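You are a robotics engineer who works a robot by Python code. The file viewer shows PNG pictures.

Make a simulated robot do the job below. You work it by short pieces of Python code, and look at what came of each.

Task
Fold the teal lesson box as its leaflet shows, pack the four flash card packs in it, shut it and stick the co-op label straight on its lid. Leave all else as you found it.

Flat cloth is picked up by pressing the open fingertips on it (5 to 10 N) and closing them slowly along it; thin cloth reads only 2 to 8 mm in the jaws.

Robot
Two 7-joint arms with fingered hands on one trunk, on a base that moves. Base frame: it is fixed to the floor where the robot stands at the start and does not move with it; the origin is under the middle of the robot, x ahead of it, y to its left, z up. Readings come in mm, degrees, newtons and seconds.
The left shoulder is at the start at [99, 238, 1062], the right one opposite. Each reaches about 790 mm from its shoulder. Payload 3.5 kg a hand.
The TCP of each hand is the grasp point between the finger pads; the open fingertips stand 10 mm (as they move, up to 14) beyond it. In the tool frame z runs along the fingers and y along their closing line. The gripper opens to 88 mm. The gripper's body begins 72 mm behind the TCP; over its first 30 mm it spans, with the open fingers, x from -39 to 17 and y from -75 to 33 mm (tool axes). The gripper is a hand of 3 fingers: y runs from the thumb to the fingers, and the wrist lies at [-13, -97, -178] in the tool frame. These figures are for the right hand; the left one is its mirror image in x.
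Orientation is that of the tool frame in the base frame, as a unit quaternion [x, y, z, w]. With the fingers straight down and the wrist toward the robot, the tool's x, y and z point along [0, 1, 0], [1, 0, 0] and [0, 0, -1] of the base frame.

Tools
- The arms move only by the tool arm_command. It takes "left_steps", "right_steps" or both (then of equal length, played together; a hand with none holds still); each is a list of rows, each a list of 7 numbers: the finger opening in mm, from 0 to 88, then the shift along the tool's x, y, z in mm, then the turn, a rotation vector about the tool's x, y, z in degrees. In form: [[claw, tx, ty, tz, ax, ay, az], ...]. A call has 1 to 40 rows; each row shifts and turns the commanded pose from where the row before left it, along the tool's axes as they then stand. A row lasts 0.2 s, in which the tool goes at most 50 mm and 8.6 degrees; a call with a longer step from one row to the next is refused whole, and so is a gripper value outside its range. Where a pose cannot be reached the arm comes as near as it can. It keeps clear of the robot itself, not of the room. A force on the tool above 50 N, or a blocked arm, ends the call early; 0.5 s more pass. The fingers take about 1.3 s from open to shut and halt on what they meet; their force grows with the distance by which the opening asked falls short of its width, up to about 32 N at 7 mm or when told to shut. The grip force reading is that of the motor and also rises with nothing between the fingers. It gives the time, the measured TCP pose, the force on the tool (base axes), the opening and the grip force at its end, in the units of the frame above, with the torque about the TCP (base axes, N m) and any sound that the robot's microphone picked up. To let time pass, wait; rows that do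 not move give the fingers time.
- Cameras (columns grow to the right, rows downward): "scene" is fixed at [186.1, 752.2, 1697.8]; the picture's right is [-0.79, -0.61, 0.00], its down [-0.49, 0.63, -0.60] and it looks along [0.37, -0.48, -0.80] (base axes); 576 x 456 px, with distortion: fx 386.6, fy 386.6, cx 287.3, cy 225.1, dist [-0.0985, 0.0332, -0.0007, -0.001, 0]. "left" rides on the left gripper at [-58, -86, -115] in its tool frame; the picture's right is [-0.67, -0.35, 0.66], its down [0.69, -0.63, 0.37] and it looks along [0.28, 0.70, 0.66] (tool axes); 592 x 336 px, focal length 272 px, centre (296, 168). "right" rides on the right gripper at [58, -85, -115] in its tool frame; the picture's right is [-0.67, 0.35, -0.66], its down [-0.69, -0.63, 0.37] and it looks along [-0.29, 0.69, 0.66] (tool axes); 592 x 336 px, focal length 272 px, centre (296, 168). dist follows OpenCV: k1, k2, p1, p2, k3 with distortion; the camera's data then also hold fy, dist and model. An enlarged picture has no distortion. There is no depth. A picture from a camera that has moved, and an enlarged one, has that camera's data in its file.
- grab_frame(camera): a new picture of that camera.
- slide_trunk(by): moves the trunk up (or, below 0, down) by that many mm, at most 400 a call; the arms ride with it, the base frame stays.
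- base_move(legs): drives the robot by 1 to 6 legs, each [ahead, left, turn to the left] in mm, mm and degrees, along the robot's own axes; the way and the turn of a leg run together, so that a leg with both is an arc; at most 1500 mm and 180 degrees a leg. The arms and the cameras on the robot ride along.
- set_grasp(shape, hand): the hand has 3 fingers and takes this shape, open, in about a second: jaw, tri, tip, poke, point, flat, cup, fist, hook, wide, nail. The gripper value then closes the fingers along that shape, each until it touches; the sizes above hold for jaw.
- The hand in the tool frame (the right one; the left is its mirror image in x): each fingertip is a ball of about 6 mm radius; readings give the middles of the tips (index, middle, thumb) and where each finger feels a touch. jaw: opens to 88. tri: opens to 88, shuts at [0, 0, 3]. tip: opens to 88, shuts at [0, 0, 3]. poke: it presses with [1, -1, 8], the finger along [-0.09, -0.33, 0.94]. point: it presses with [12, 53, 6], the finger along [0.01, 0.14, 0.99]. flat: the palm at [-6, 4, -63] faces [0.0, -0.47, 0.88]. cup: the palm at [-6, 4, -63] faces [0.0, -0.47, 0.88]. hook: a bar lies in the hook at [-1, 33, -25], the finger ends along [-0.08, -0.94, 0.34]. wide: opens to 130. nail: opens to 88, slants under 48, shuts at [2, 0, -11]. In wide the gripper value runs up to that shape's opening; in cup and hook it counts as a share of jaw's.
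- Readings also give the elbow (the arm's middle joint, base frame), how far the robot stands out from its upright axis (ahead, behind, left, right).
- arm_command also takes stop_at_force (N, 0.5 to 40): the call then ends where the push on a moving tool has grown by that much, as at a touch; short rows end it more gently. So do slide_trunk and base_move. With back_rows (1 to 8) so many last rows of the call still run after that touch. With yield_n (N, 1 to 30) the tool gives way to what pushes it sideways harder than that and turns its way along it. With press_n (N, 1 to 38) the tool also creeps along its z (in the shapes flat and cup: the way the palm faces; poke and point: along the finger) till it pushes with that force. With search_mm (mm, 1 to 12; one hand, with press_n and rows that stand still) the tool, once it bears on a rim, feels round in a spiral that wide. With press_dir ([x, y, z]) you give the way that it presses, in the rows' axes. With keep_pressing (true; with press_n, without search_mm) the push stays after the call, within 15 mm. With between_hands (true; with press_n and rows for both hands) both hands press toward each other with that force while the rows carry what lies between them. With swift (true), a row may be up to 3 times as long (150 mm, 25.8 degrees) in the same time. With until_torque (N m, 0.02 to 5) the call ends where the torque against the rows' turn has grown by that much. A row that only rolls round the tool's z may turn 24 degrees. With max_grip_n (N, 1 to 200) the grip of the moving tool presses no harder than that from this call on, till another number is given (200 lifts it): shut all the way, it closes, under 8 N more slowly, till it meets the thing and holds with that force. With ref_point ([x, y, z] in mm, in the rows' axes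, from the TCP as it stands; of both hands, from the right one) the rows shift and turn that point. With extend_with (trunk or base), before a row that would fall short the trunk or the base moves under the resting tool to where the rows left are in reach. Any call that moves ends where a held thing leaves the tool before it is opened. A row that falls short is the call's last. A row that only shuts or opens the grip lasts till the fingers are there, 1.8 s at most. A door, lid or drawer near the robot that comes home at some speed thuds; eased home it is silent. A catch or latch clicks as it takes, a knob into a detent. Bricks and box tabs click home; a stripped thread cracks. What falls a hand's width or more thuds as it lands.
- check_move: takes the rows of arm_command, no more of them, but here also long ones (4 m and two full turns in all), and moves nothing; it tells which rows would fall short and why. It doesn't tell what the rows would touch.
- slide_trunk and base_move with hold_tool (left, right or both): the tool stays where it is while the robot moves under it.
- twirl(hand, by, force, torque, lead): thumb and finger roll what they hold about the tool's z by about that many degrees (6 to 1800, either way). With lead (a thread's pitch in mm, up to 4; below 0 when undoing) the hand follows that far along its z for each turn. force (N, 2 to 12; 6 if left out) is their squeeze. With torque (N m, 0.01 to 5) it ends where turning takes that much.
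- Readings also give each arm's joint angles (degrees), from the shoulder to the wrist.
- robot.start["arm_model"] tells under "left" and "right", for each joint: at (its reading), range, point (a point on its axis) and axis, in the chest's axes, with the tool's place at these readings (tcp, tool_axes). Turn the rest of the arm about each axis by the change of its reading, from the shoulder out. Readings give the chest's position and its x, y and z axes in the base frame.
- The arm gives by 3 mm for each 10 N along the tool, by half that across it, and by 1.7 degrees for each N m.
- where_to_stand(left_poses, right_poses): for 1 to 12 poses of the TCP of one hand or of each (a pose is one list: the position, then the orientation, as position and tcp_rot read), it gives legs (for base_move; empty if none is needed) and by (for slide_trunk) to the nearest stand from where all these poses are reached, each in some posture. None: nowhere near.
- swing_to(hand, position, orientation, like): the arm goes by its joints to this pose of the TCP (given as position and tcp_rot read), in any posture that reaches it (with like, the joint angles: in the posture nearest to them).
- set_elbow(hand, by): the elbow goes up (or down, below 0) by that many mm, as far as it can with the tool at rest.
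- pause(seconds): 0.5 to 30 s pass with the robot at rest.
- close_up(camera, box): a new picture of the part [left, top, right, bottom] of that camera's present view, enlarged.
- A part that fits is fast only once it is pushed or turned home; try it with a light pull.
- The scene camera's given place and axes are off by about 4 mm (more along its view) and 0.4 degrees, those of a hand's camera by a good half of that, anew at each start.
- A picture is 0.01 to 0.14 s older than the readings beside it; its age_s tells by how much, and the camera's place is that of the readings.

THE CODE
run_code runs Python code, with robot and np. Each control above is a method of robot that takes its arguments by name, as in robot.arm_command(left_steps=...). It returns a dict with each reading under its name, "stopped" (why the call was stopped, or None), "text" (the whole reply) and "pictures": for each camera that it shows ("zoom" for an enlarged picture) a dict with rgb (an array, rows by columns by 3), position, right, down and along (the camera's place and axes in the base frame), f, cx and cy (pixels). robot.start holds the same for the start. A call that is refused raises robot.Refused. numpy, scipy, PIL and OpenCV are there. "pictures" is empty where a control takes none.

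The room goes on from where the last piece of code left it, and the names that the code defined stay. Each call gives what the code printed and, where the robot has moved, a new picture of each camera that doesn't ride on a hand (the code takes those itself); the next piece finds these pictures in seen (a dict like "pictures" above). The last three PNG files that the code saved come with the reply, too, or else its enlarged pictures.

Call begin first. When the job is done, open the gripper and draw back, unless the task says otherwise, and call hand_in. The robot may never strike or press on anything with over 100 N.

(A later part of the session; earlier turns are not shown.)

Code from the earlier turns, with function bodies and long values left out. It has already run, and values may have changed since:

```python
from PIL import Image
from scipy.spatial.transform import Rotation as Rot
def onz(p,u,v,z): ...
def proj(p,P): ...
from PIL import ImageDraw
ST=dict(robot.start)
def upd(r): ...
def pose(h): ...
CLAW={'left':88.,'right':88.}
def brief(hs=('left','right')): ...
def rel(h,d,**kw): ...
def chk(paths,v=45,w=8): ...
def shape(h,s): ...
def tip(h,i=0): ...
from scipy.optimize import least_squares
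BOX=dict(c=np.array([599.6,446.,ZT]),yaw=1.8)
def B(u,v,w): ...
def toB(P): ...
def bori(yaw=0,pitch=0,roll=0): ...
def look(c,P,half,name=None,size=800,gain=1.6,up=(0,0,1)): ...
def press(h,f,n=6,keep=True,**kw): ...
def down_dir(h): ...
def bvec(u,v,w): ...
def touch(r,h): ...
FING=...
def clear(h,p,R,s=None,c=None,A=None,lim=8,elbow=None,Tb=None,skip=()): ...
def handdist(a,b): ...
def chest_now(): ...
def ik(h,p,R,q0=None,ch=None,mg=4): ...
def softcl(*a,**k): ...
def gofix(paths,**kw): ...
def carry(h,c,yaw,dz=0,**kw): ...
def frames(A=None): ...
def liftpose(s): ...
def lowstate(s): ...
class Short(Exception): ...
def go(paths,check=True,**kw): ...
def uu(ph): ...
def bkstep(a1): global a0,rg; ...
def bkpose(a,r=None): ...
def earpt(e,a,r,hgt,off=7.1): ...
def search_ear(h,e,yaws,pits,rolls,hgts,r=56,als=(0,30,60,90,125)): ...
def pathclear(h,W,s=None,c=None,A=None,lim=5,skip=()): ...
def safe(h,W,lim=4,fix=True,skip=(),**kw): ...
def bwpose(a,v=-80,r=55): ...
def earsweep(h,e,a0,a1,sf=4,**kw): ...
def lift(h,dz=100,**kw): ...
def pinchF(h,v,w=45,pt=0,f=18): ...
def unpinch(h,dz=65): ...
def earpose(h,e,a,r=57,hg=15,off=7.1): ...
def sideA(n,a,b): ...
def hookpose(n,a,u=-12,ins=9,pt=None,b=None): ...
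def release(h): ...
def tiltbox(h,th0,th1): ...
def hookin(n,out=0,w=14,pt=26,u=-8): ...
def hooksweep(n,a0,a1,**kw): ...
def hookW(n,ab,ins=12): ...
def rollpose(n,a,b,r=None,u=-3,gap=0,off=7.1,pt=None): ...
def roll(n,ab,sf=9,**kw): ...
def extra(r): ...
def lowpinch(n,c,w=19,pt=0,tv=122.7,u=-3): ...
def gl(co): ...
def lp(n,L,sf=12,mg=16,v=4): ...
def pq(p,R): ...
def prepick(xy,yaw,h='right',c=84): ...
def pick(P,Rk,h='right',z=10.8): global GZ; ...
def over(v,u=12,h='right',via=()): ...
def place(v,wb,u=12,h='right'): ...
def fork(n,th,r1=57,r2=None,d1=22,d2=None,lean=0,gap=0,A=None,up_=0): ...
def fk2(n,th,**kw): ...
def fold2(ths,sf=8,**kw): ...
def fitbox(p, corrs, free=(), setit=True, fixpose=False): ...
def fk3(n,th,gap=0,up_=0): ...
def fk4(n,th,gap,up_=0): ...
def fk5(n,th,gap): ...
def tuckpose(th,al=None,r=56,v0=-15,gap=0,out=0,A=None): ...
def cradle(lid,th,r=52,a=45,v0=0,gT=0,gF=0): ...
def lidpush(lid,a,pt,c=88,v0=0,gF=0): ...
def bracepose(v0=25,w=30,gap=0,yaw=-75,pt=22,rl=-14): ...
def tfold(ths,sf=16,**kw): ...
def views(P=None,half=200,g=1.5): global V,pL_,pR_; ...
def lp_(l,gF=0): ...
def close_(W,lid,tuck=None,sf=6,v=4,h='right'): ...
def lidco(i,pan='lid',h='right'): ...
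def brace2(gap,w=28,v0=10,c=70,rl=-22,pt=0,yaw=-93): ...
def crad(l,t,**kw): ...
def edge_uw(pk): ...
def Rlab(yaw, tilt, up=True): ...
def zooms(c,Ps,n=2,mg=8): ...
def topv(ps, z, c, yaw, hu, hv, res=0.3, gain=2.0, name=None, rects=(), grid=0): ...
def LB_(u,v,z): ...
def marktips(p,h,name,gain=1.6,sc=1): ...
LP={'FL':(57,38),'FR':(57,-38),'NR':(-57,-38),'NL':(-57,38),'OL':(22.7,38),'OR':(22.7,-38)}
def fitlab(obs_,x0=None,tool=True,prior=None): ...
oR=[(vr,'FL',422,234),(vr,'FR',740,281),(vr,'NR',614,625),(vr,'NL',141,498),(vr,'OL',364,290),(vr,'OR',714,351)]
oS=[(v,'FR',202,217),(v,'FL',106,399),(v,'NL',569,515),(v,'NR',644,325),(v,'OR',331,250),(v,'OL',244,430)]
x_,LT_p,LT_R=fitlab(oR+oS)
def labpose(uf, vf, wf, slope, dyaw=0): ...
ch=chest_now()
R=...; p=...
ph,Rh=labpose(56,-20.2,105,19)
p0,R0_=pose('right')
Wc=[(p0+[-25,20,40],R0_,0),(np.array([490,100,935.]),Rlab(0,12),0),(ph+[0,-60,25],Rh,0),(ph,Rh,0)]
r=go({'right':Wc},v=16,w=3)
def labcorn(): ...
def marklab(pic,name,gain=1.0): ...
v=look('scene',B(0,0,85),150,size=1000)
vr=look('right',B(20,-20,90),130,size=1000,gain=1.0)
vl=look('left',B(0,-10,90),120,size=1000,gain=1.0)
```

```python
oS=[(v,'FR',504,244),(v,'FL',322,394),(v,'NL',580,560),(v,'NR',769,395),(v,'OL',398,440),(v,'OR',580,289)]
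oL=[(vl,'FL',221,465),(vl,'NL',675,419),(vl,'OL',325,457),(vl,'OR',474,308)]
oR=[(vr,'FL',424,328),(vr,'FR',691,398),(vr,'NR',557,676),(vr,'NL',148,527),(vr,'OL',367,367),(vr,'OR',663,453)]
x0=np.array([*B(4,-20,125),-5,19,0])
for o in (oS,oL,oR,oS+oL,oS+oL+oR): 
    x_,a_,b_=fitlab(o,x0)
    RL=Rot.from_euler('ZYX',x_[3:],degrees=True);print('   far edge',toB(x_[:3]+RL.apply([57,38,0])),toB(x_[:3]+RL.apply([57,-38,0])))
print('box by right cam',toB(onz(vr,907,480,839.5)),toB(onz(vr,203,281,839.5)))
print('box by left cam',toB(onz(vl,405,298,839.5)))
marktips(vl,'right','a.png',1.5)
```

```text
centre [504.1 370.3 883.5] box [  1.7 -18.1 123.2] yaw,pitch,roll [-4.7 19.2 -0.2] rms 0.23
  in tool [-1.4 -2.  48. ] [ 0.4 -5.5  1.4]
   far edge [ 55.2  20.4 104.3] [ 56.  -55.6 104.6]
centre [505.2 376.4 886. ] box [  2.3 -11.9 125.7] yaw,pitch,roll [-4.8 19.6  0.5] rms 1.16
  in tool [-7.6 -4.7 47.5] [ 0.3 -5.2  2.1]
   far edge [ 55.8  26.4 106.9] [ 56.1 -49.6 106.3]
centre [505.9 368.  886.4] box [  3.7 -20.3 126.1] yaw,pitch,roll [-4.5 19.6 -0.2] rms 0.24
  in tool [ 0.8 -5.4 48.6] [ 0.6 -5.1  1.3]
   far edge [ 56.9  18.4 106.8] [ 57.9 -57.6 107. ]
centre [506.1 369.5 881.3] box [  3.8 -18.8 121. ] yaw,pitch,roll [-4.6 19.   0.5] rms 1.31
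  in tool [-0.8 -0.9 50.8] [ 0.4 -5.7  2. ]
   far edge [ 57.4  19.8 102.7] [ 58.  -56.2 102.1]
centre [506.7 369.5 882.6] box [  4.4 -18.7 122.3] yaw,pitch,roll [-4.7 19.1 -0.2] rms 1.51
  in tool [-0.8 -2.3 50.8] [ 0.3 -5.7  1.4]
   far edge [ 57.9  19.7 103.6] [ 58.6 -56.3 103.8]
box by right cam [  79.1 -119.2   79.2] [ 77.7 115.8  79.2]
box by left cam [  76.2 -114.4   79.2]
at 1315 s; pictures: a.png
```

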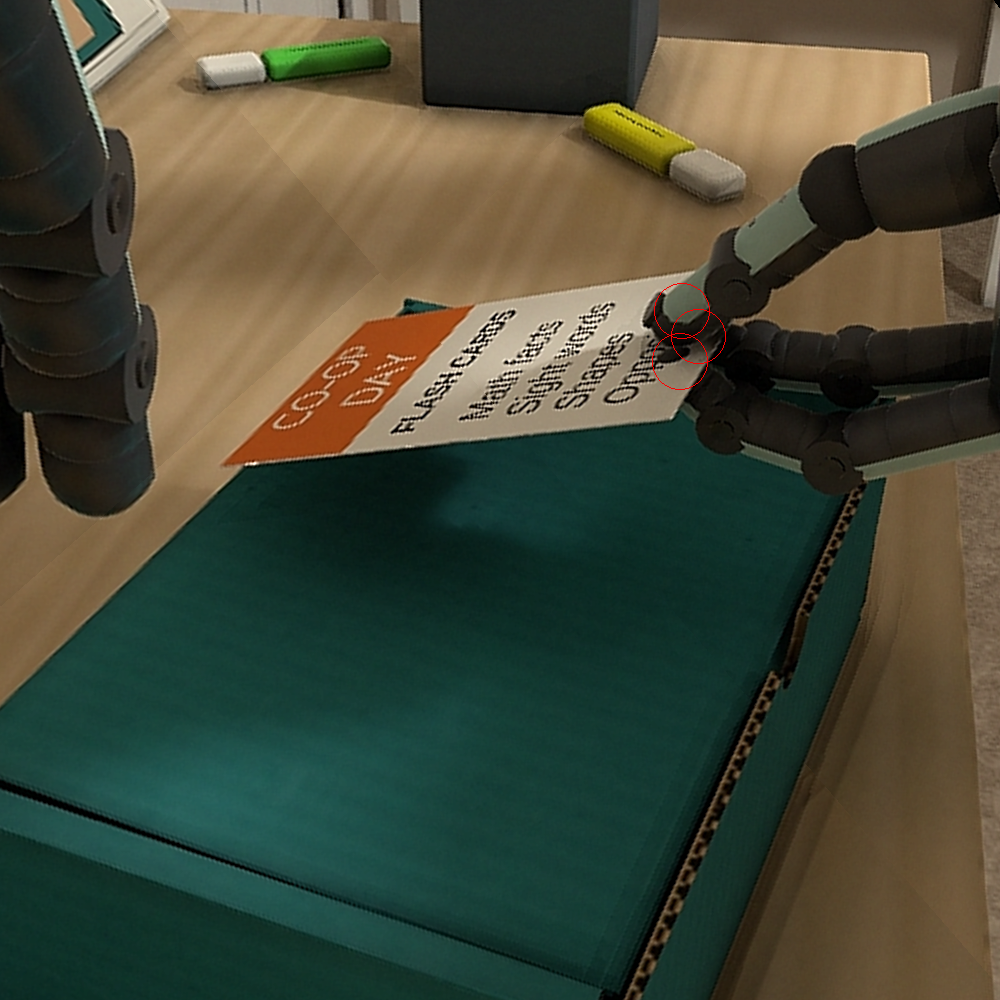

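```python
x_,LT_p,LT_R=fitlab(oS+oR,x0)
p,R=pose('right');Fm=np.mean([labcorn()[k] for k in('FL','FR')],0);dR=Rot.from_euler('z',-0.5,degrees=True)
pn=Fm+dR.apply(p-Fm)+bvec(0.3,-2.5,-21) if 'bvec' in globals() else None
print(toB(p),toB(pn))
r=go({'right':[(pn,dR*R,0)]},v=4,stop_at_force=3)
v=look('scene',B(0,0,85),150,size=1000);marklab(v,'a.png')
vr=look('right',B(20,-20,90),130,size=1000,gain=1.0);marklab(vr,'b.png',1.5)
vl=look('left',B(0,-10,90),120,size=1000,gain=1.0);marklab(vl,'c.png',1.5)
print({k:toB(w).round(1) for k,w in labcorn().items()})
```

```text
centre [505.6 369.3 884.2] box [  3.3 -19.  123.9] yaw,pitch,roll [-4.7 19.2 -0.3] rms 1.36
  in tool [-0.5 -3.2 49.2] [ 0.3 -5.5  1.3]
[-42.7 -19.6 141.5] [-42.4 -21.2 120.5]
right [457.5 372.1 879.4] y [-0.42, 0.01, -0.91] z [0.9, -0.1, -0.42] F [-0.7, 0.3, -0.7] w 0.0 g 13.5 J [99, -3, -89, 79, 91, -100, -42] E [340, 121, 1120]
{'FL': array([55., 17., 82.]), 'FR': array([ 54.7, -59. ,  82.7]), 'NR': array([-52.8, -58.3, 120.6]), 'NL': array([-52.5,  17.7, 119.9]), 'OL': array([22.7, 17.2, 93.4]), 'OR': array([ 22.4, -58.8,  94.1])}
at 1316 s; pictures: scene, a.png, b.png, c.png
```

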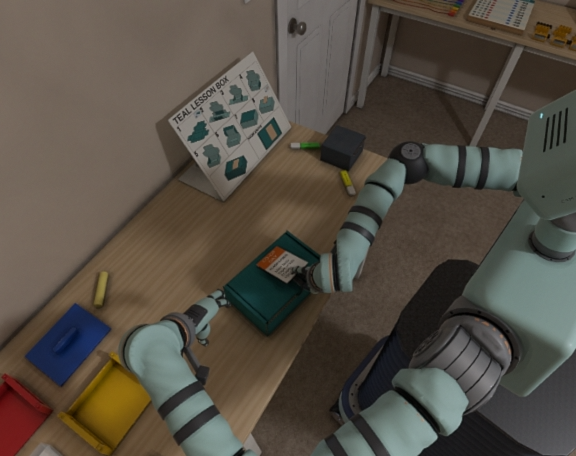

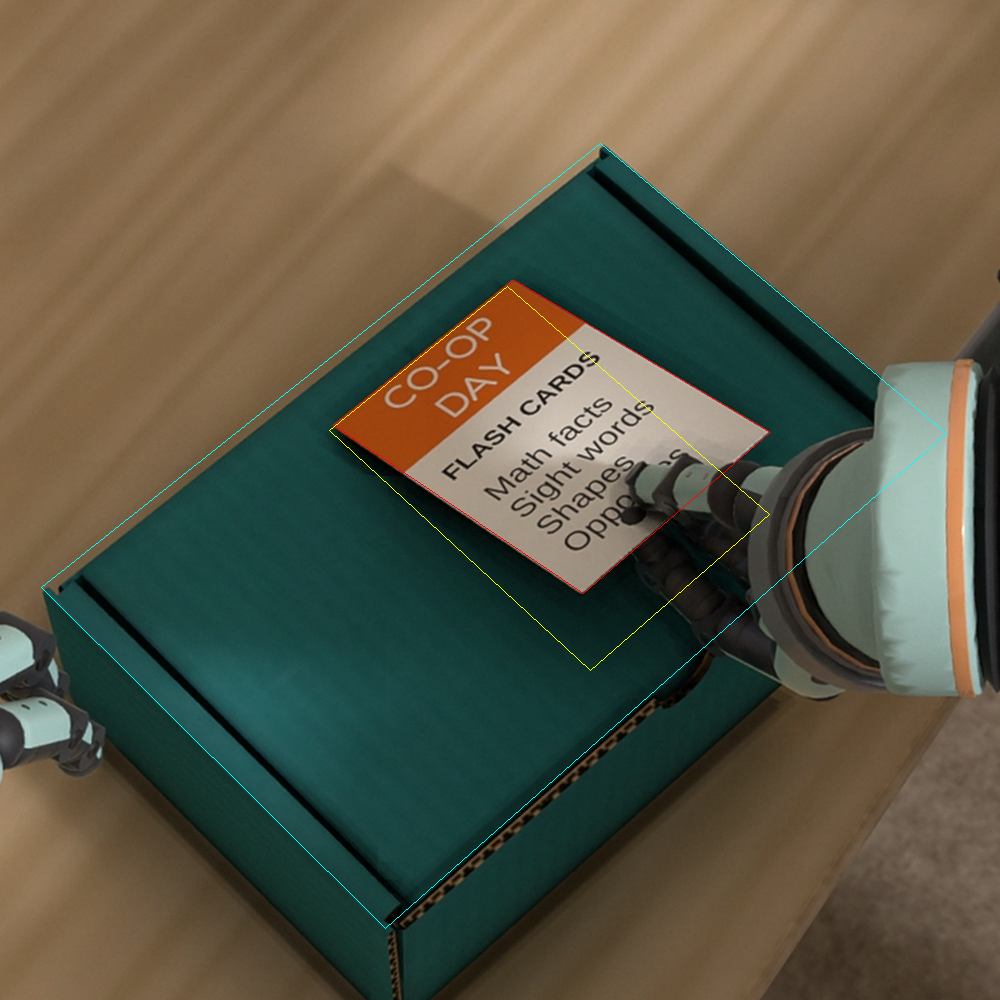

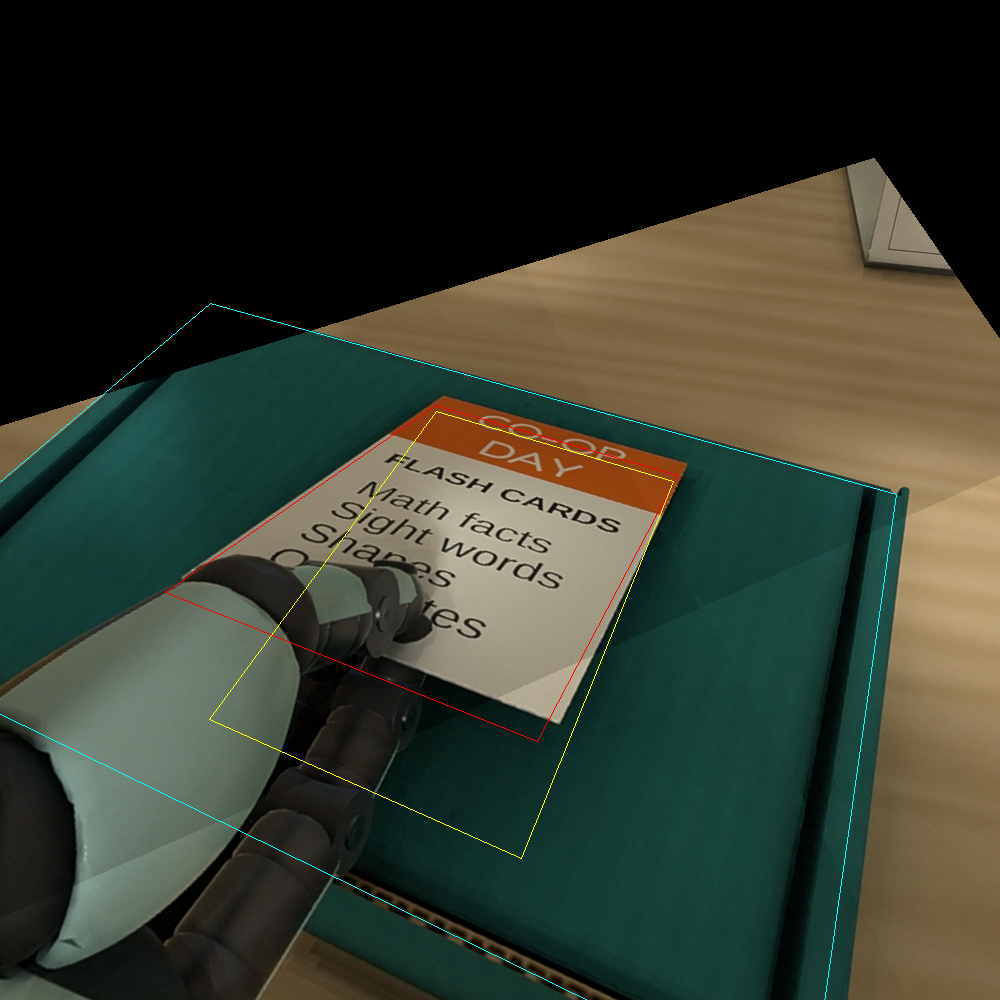

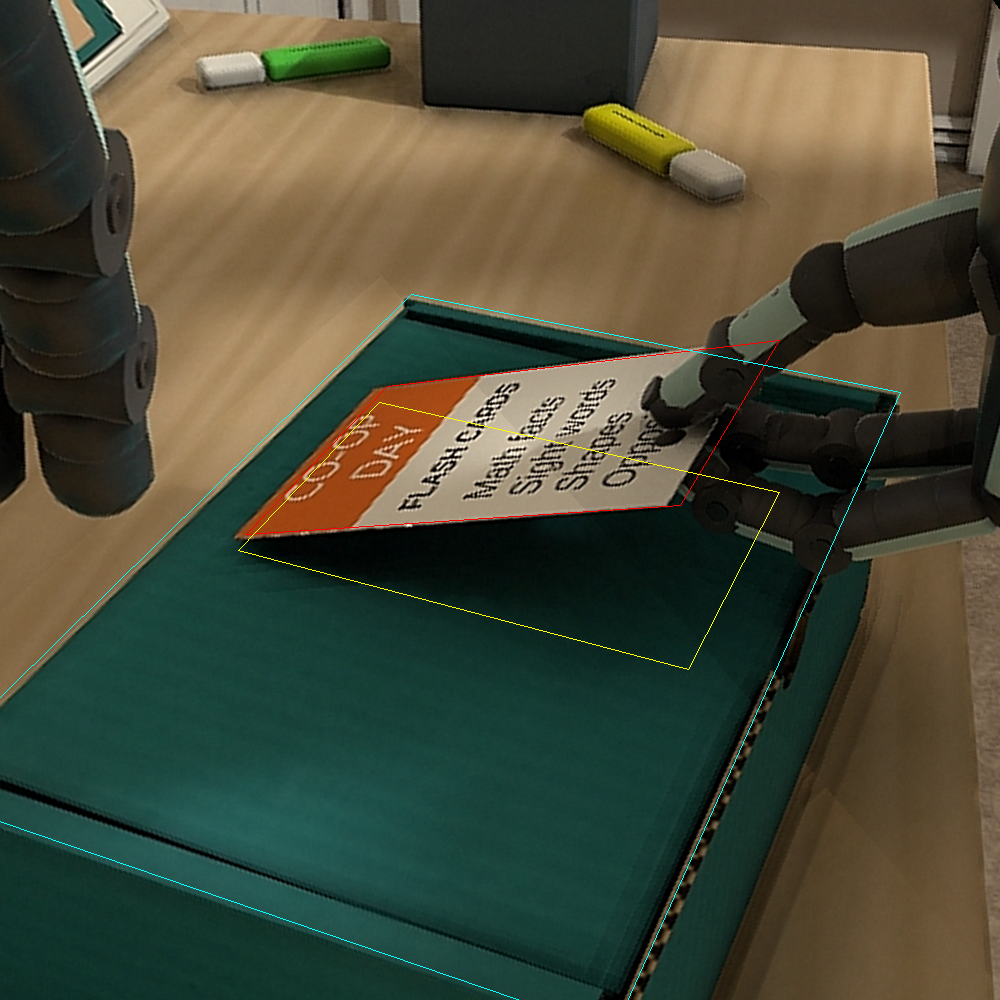

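```python
shape('left','tip')
RLh=bori(-90,0);pl,Rl=pose('left')
Wl=[(B(40,150,200),RLh,44),(B(47,20,160),RLh,44),(B(47,-21,125),RLh,44),(B(47,-21,106),RLh,44)]
for w in Wl: print(handdist(('left',w[0],w[1],'tip',44),('right',*pose('right'),'jaw',0)))
print(chk({'left':Wl})[:300])
r=go({'left':Wl[:3]},v=20,w=4)
r=go({'left':Wl[3:]},v=4,stop_at_force=2.5)
print([toB(tip('left',i)).round(1) for i in range(3)]);brief(('right',))
v=look('scene',B(10,-10,85),120,size=1000);marklab(v,'a.png')
vr=look('right',B(20,-20,90),100,size=1000,gain=1.0);marktips(vr,'left','b.png',1.5)
vl=look('left',B(20,-20,90),100,size=1000,gain=1.0);marklab(vl,'c.png',1.5)
```

```text
left tip [[-1.0, 49.2, 2.1], [7.8, -2.8, -35.2], [0.7, -49.6, 1.1]] 81.4
(164.6, 'idxT', 'thbM')
(81.7, 'idxT', 'thbT')
(78.1, 'idxM', 'thbT')
(75.6, 'idxP', 'thbT')
every row is in reach
left fingertips at the last pose, as now bent (base frame): [[544.0, 313.0, 864.0], [558.0, 364.0, 902.0], [554.0, 412.0, 865.0]]
left [549.7 361.6 884.8] y [-0.09, -1.0, 0.0] z [0.0, -0.0, -1.0] F [1.0, -1.0, -0.3] w 43.1 g 0.0 J [56, 46, -34, 86, 121, -96, -24] E [337, 621, 1016]
left [550.  364.  866.8] y [-0.09, -1.0, -0.0] z [-0.0, 0.0, -1.0] F [0.4, -0.2, 0.5] w 43.1 g 0.1 J [54, 45, -34, 84, 119, -95, -26] E [332, 620, 1012]
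[array([ 47.9, -47.3, 102.9]), array([ 55.7, -17.7, 145.3]), array([ 47.6,   7.8, 103.5])]
right [457.6 372.  879.6] y [-0.42, 0.01, -0.91] z [0.9, -0.1, -0.42] F [0.2, -0.1, 0.6] w 0.0 g 14.5 J [100, -3, -88, 80, 92, -102, -41] E [346, 120, 1117]
at 1322 s; pictures: scene, a.png, b.png, c.png
```

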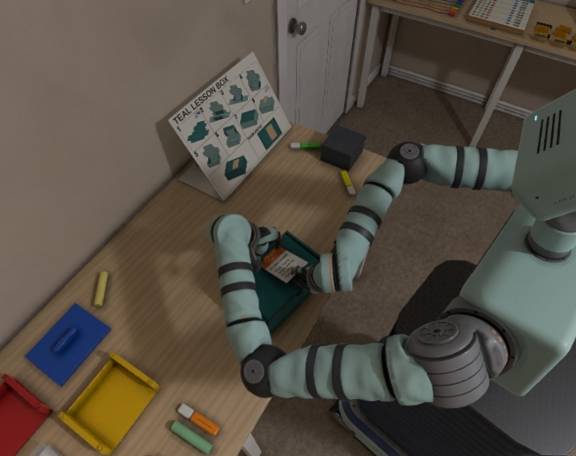

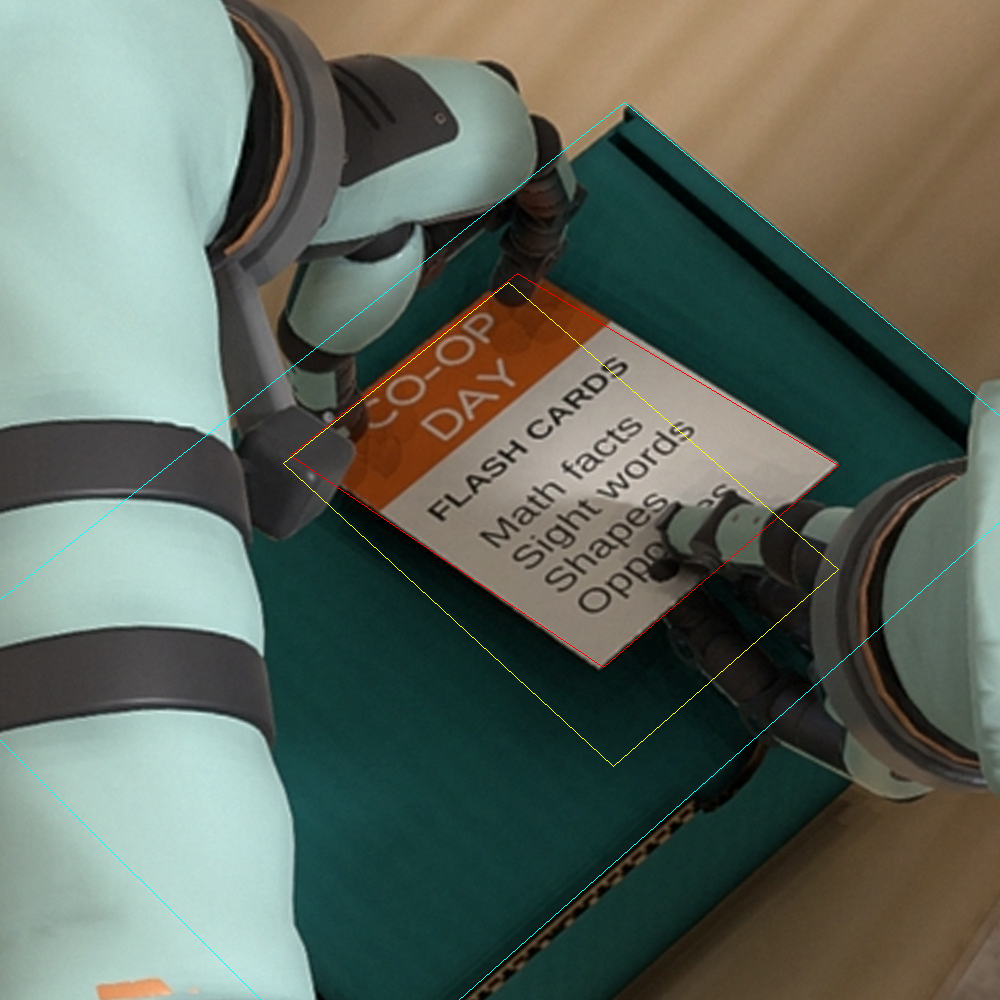

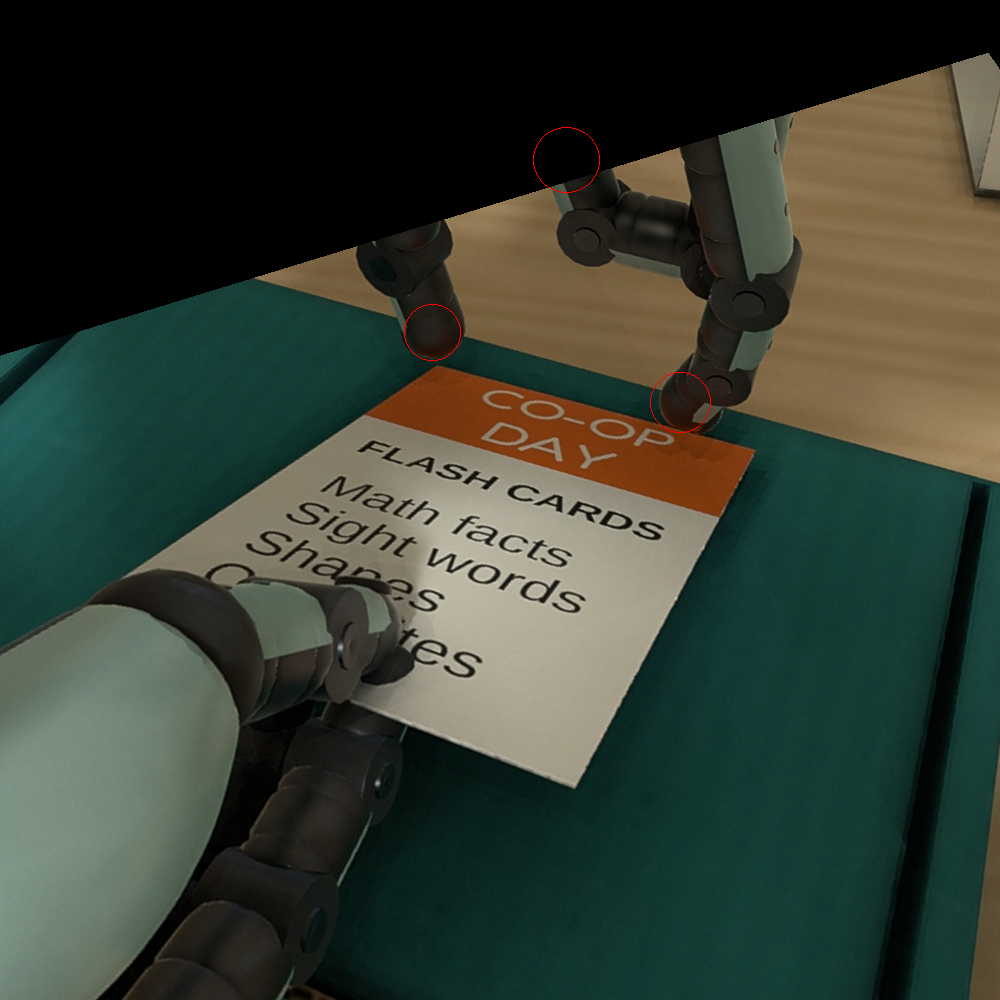

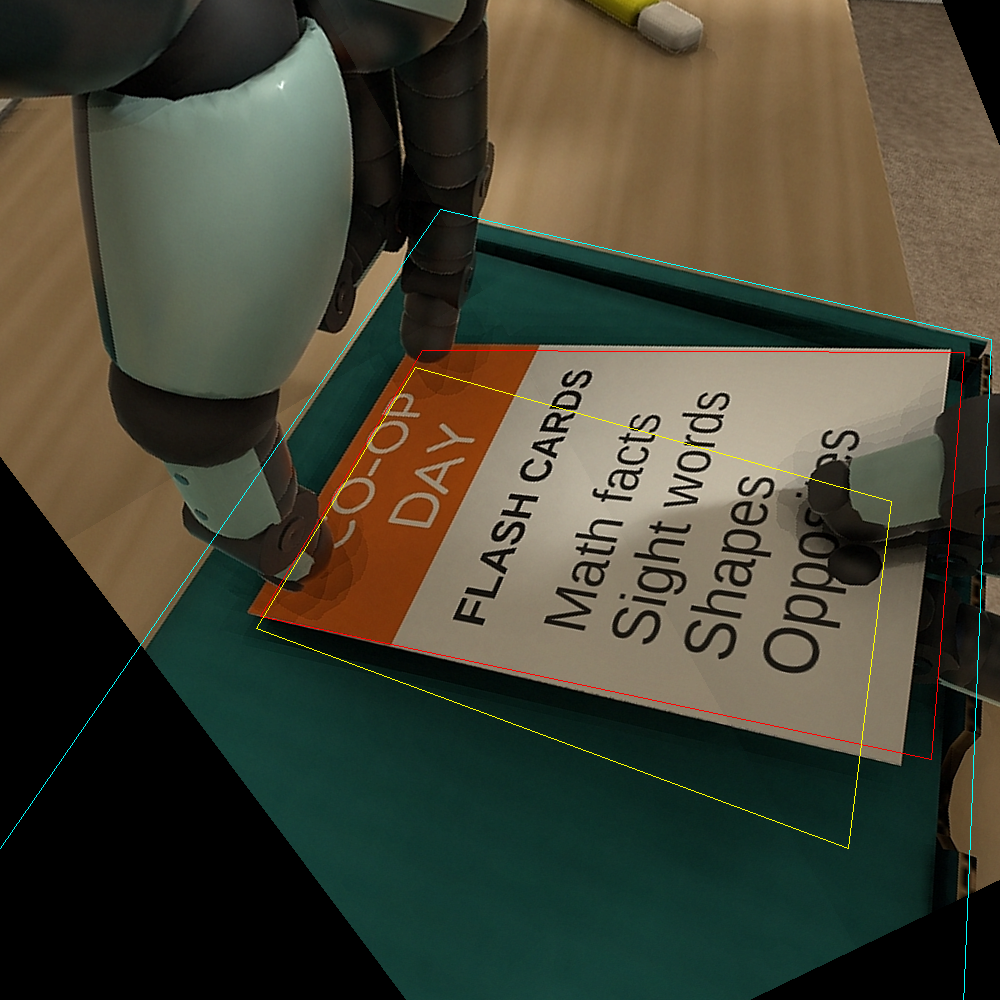

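```python
r=rel('right',[0,0,-4],v=1.5,stop_at_force=2.5)
r=rel('left',[0,0,-22],v=1.5,stop_at_force=2.0);print(toB(pose('left')[0]),touch(r,'left'))
r=press('left',3.5,press_dir=down_dir('left'));print(toB(pose('left')[0]),touch(r,'left'),touch(r,'right'),toB(pose('right')[0]))
v=look('scene',B(10,-10,85),120,size=1000);marklab(v,'a.png')
vr=look('right',B(20,-20,90),100,size=1000,gain=1.0);marktips(vr,'left','b.png',1.5)
vl=look('left',B(10,-20,90),100,size=1000,gain=1.0);marklab(vl,'c.png',1.5)
```

```text
right [458.8 370.  875.3] y [-0.42, 0.01, -0.91] z [0.9, -0.1, -0.42] F [0.0, -0.1, 1.1] w 0.0 g 14.2 J [100, -3, -88, 80, 91, -101, -41] E [342, 120, 1115]
STOPPED stopped in row 10 (left hand): the force on the tool changed by as much as was asked; the 
left [549.  362.7 854.8] y [-0.09, -1.0, -0.0] z [-0.0, 0.0, -1.0] F [-0.8, -0.1, -0.5] w 43.4 g 0.1 J [54, 44, -34, 84, 118, -94, -28] E [330, 620, 1000]
[ 47.2 -21.6  94.5] None
left [548.3 362.1 854.2] y [-0.09, -1.0, 0.0] z [-0.0, 0.0, -1.0] F [0.9, 0.5, 5.3] w 43.9 g 0.1 J [53, 44, -34, 84, 118, -94, -28] E [333, 619, 1001]
[ 46.5 -22.3  93.9] left_touch: [[-3.0, 30.4, 10.1], -, [-3.3, -31.9, 8.9]] right_touch: [[7.4, 1.6, 2.4], [-9.3, 0.8, 2.0], [1.1, -0.7, 2.5]] [-43.5 -22.6 115.1]
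at 1328 s; pictures: scene, a.png, b.png, c.png
```

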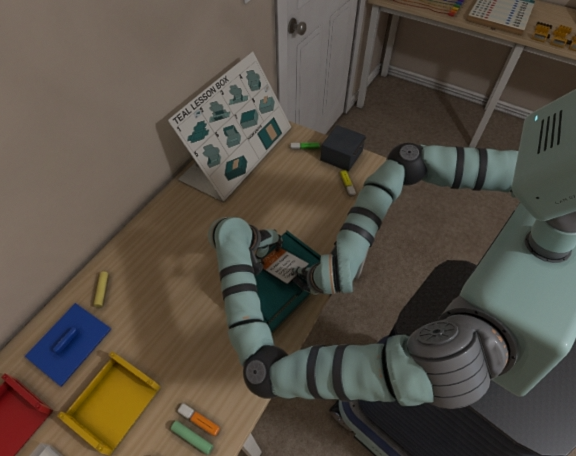

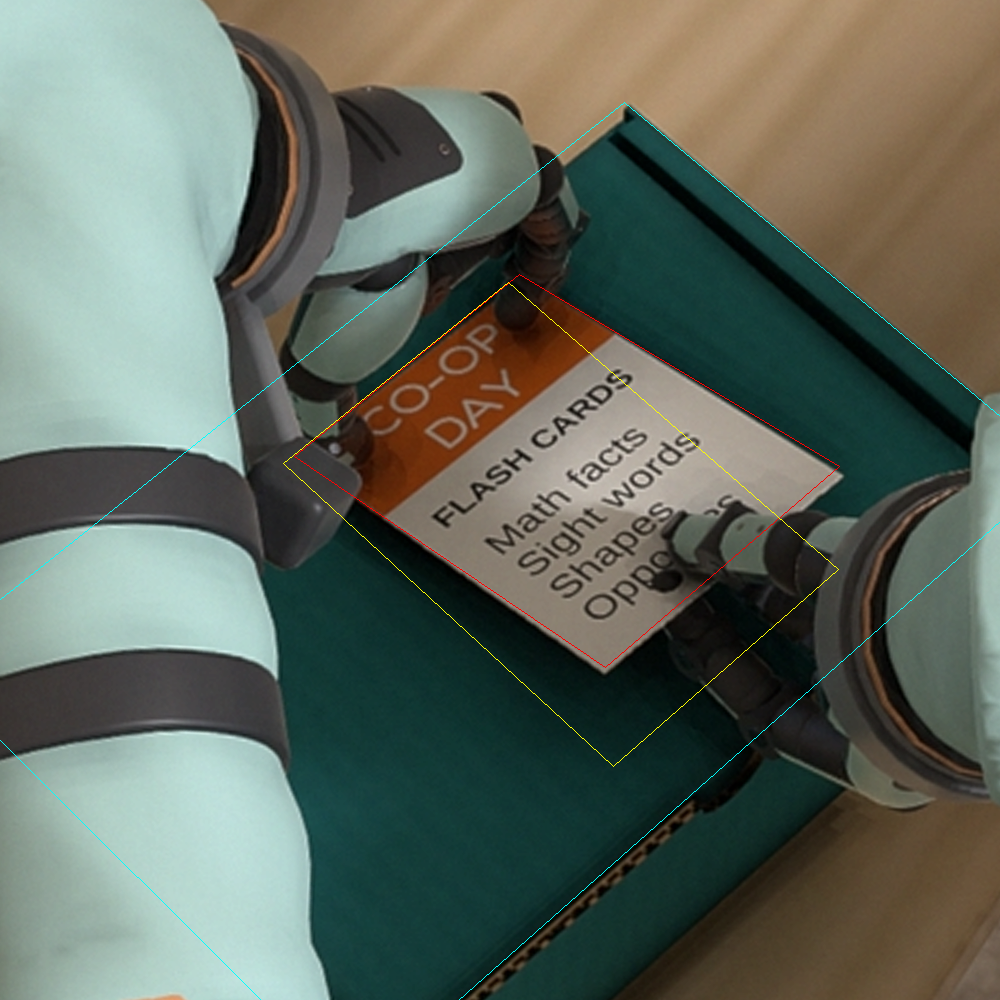

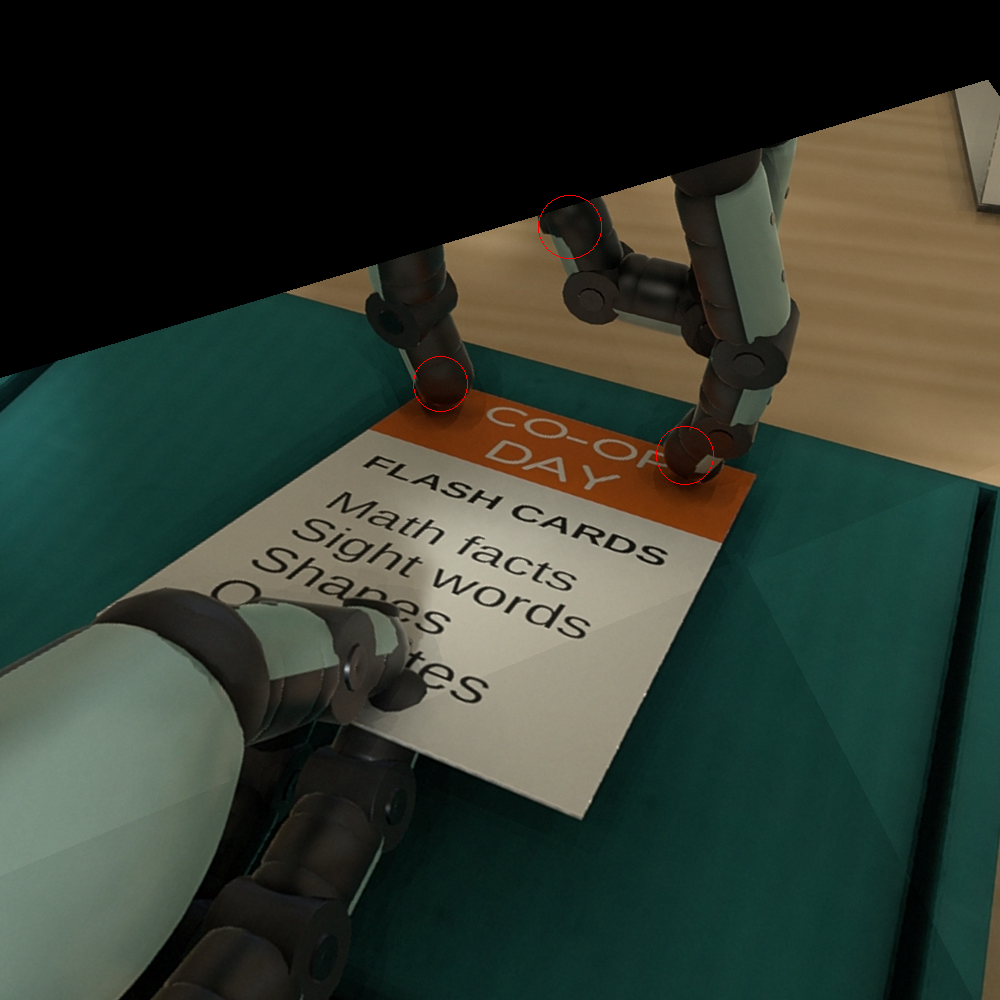

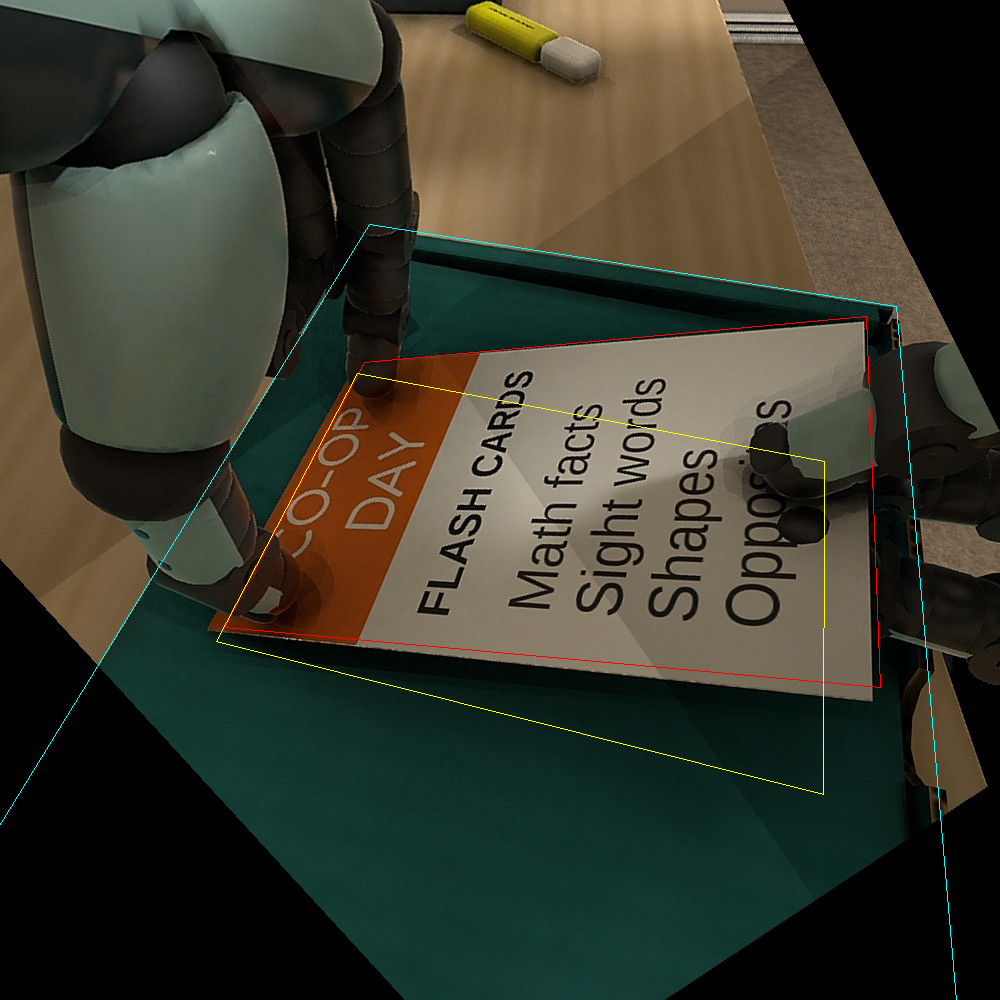

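```python
r=upd(robot.arm_command(right_steps=[[c,0,0,0,0,0,0] for c in (5,10,14,14,14,14)]));CLAW['right']=14;extra(r);brief(('left','right'));print(touch(r,'right'),touch(r,'left'))
p,R=pose('right');print(clear('right',p,R,'jaw',14,lim=20)[:3])
vl=look('left',B(10,-20,90),100,size=1000,gain=1.0);marklab(vl,'a.png',1.5)
W=[(p+bvec(-10,0,-3),R,14),(p+bvec(-20,0,-8),R,14),(p+bvec(-32,0,-8),R,14)]
for w in W: print(clear('right',w[0],R,'jaw',14,lim=20)[:2])
```

```text
left [548.6 363.5 853.7] y [-0.09, -1.0, -0.01] z [-0.0, 0.01, -1.0] F [0.4, -0.2, 3.7] w 44.1 g 0.1 J [53, 44, -34, 83, 118, -94, -28] E [334, 617, 1004]
right [458.6 369.9 875.3] y [-0.42, 0.01, -0.91] z [0.9, -0.1, -0.42] F [-0.3, -0.2, -0.8] w 14.2 g 0.0 J [100, -3, -88, 80, 91, -101, -41] E [342, 120, 1115]
None left_touch: [-, -, [-1.9, -32.2, 10.2]]
[(11.0, 'midM', 'F'), (11.1, 'midP', 'F'), (13.3, 'midM', 'lid')]
[(8.4, 'midM', 'F'), (10.8, 'midD', 'F')]
[(4.2, 'midD', 'F'), (4.2, 'midM', 'F')]
[(8.6, 'midD', 'F'), (9.1, 'midT', 'F')]
at 1330 s; pictures: scene, a.png
```

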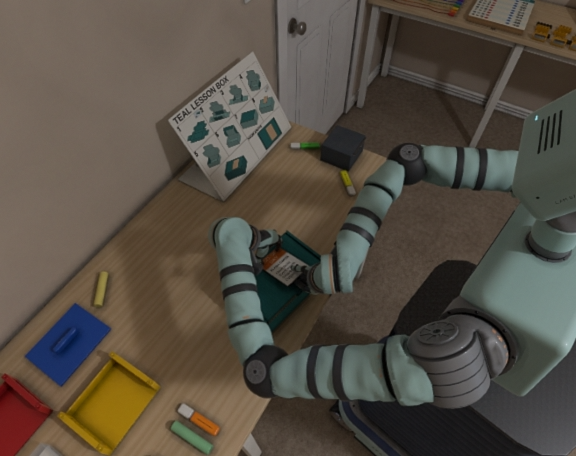

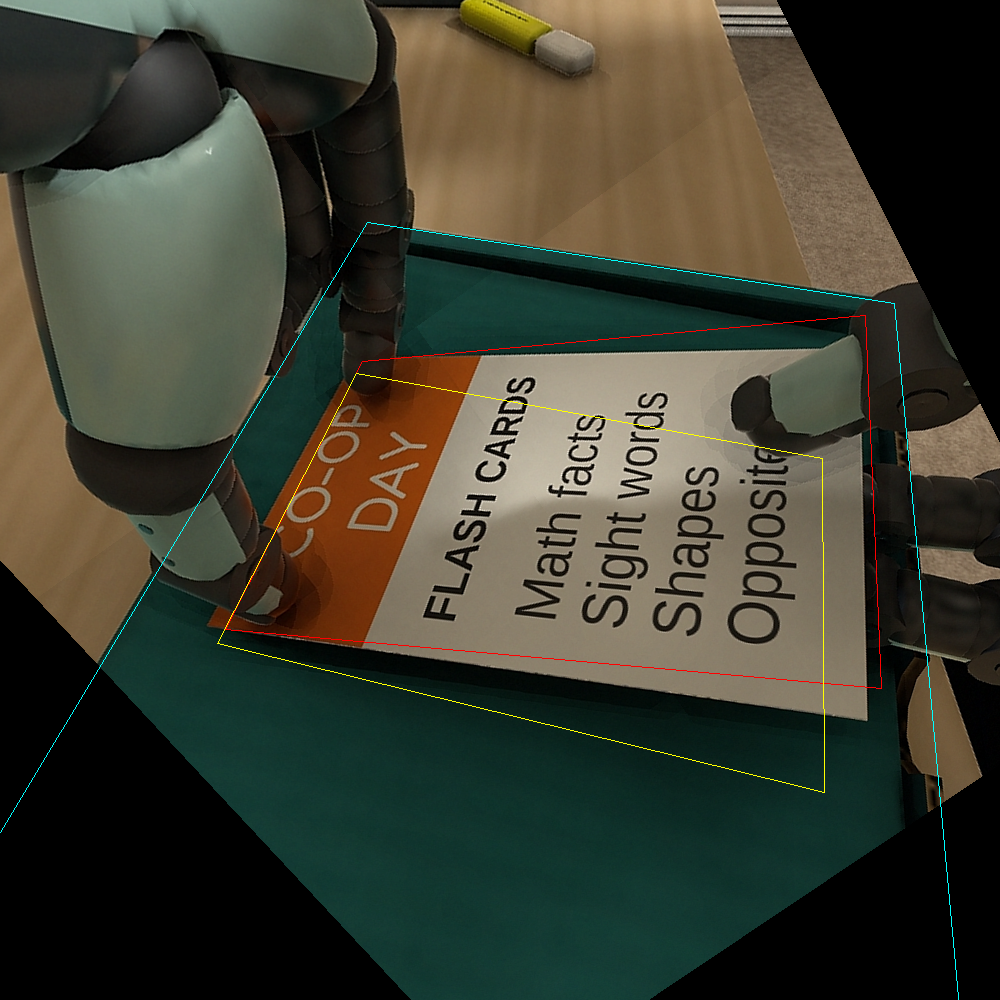

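```python
r=upd(robot.arm_command(left_steps=[[44,0,0,0,0.25,0,0]]*4+[[44,0,0,0,0,0,0]]*5,press_n=5,keep_pressing=True));extra(r);brief(('left','right'));print(touch(r,'left'),touch(r,'right'),ST.get('left_mean force'),ST['left_moment'])
```

```text
left [548.6 363.1 853.9] y [-0.09, -1.0, -0.01] z [0.0, 0.01, -1.0] F [1.2, 0.6, 6.2] w 43.1 g 0.0 J [54, 44, -35, 84, 118, -94, -27] E [332, 616, 1001]
right [458.5 369.9 875.3] y [-0.42, 0.01, -0.91] z [0.9, -0.1, -0.42] F [-0.2, 0.0, -1.0] w 13.6 g 0.1 J [100, -3, -88, 80, 91, -101, -41] E [342, 120, 1115]
left_touch: [[-2.9, 29.9, 10.2], -, -] right_touch: [[5.5, 7.9, 4.1], -, -] [1.29, 0.14, 5.66] [-0.18, 0.01, 0.01]
at 1332 s; pictures: scene
```

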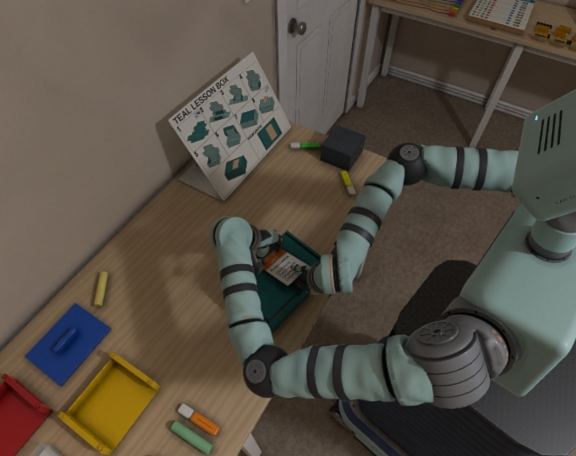

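```python
for i in range(5):
    m=ST['left_moment'][0]
    if abs(m)<0.08: break
    a=0.3*np.sign(m)
    r=upd(robot.arm_command(left_steps=[[44,0,0,0,a,0,0]]+[[44,0,0,0,0,0,0]]*4,press_n=5,keep_pressing=True));extra(r);print(a,touch(r,'left'),ST.get('left_mean force'),ST['left_moment'],toB(pose('left')[0]))
vl=look('left',B(10,-20,90),100,size=1000,gain=1.0);marklab(vl,'a.png',1.5)
```

```text
-0.3 left_touch: [[-1.2, 29.9, 10.0], -, -] [-0.23, 0.1, 4.31] [-0.12, 0.01, -0.01] [ 46.8 -20.9  93.1]
-0.3 left_touch: [[-2.9, 31.0, 10.0], -, [-3.1, -32.5, 9.5]] [0.9, -0.02, 4.87] [-0.07, 0.01, 0.0] [ 46.9 -20.6  93.1]
at 1335 s; pictures: scene, a.png
```

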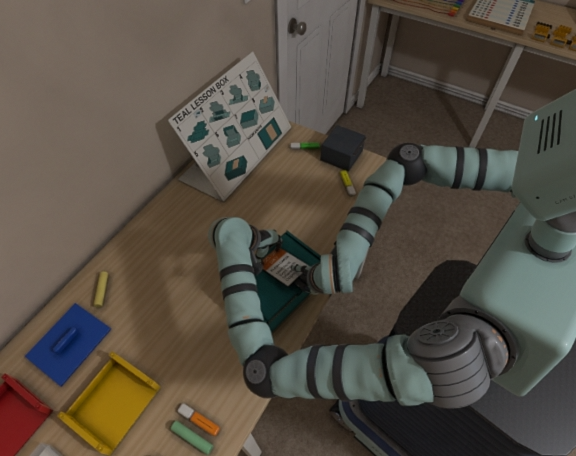

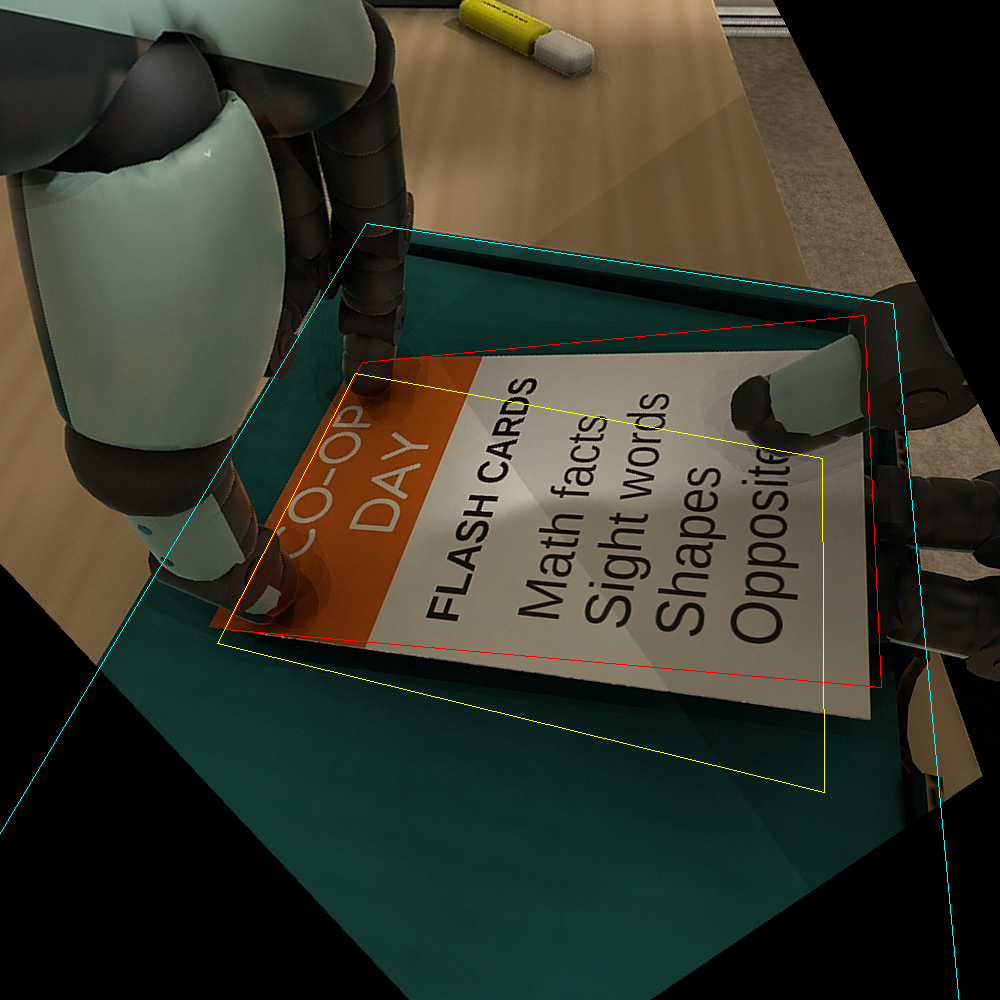

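```python
p,R=pose('right')
r=go({'right':[(p+bvec(-8,0,-2),R,14)]},v=1.5);brief(('left',));print(touch(r,'left'),touch(r,'right'))
vl=look('left',B(10,-20,90),100,size=1000,gain=1.0);marklab(vl,'a.png',1.5)
r=go({'right':[(p+bvec(-18,0,-4),R,14),(p+bvec(-34,0,-2),R,14)]},v=1.5,hold=2);brief(('left',));print(touch(r,'left'),touch(r,'right'))
vl=look('left',B(10,-20,90),100,size=1000,gain=1.0);marklab(vl,'b.png',1.5)
v=look('scene',B(0,-10,85),130,size=1000);marklab(v,'c.png')
```

```text
right [449.7 371.  872.3] y [-0.42, 0.01, -0.91] z [0.9, -0.1, -0.42] F [0.1, 1.0, -0.8] w 14.7 g 0.1 J [100, -3, -89, 81, 91, -102, -39] E [346, 122, 1115]
left [548.5 362.6 852.5] y [-0.09, -1.0, -0.01] z [-0.0, 0.01, -1.0] F [-0.1, -0.1, 3.9] w 44.0 g 0.1 J [53, 44, -34, 84, 118, -94, -28] E [331, 618, 1002]
left_touch: [[-2.9, 30.2, 10.3], -, -] None
right [424.6 372.5 874.9] y [-0.42, 0.01, -0.91] z [0.9, -0.1, -0.42] F [-0.1, 0.3, -0.2] w 12.7 g 0.1 J [101, -4, -90, 85, 93, -104, -34] E [341, 130, 1122]
left [548.8 363.6 850.1] y [-0.09, -1.0, -0.01] z [-0.0, 0.01, -1.0] F [-1.4, 1.3, 5.4] w 43.6 g 0.1 J [53, 44, -35, 83, 118, -94, -28] E [333, 617, 1000]
left_touch: [[-3.9, 30.5, 9.0], -, -] None
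at 1341 s; pictures: scene, a.png, b.png, c.png
```

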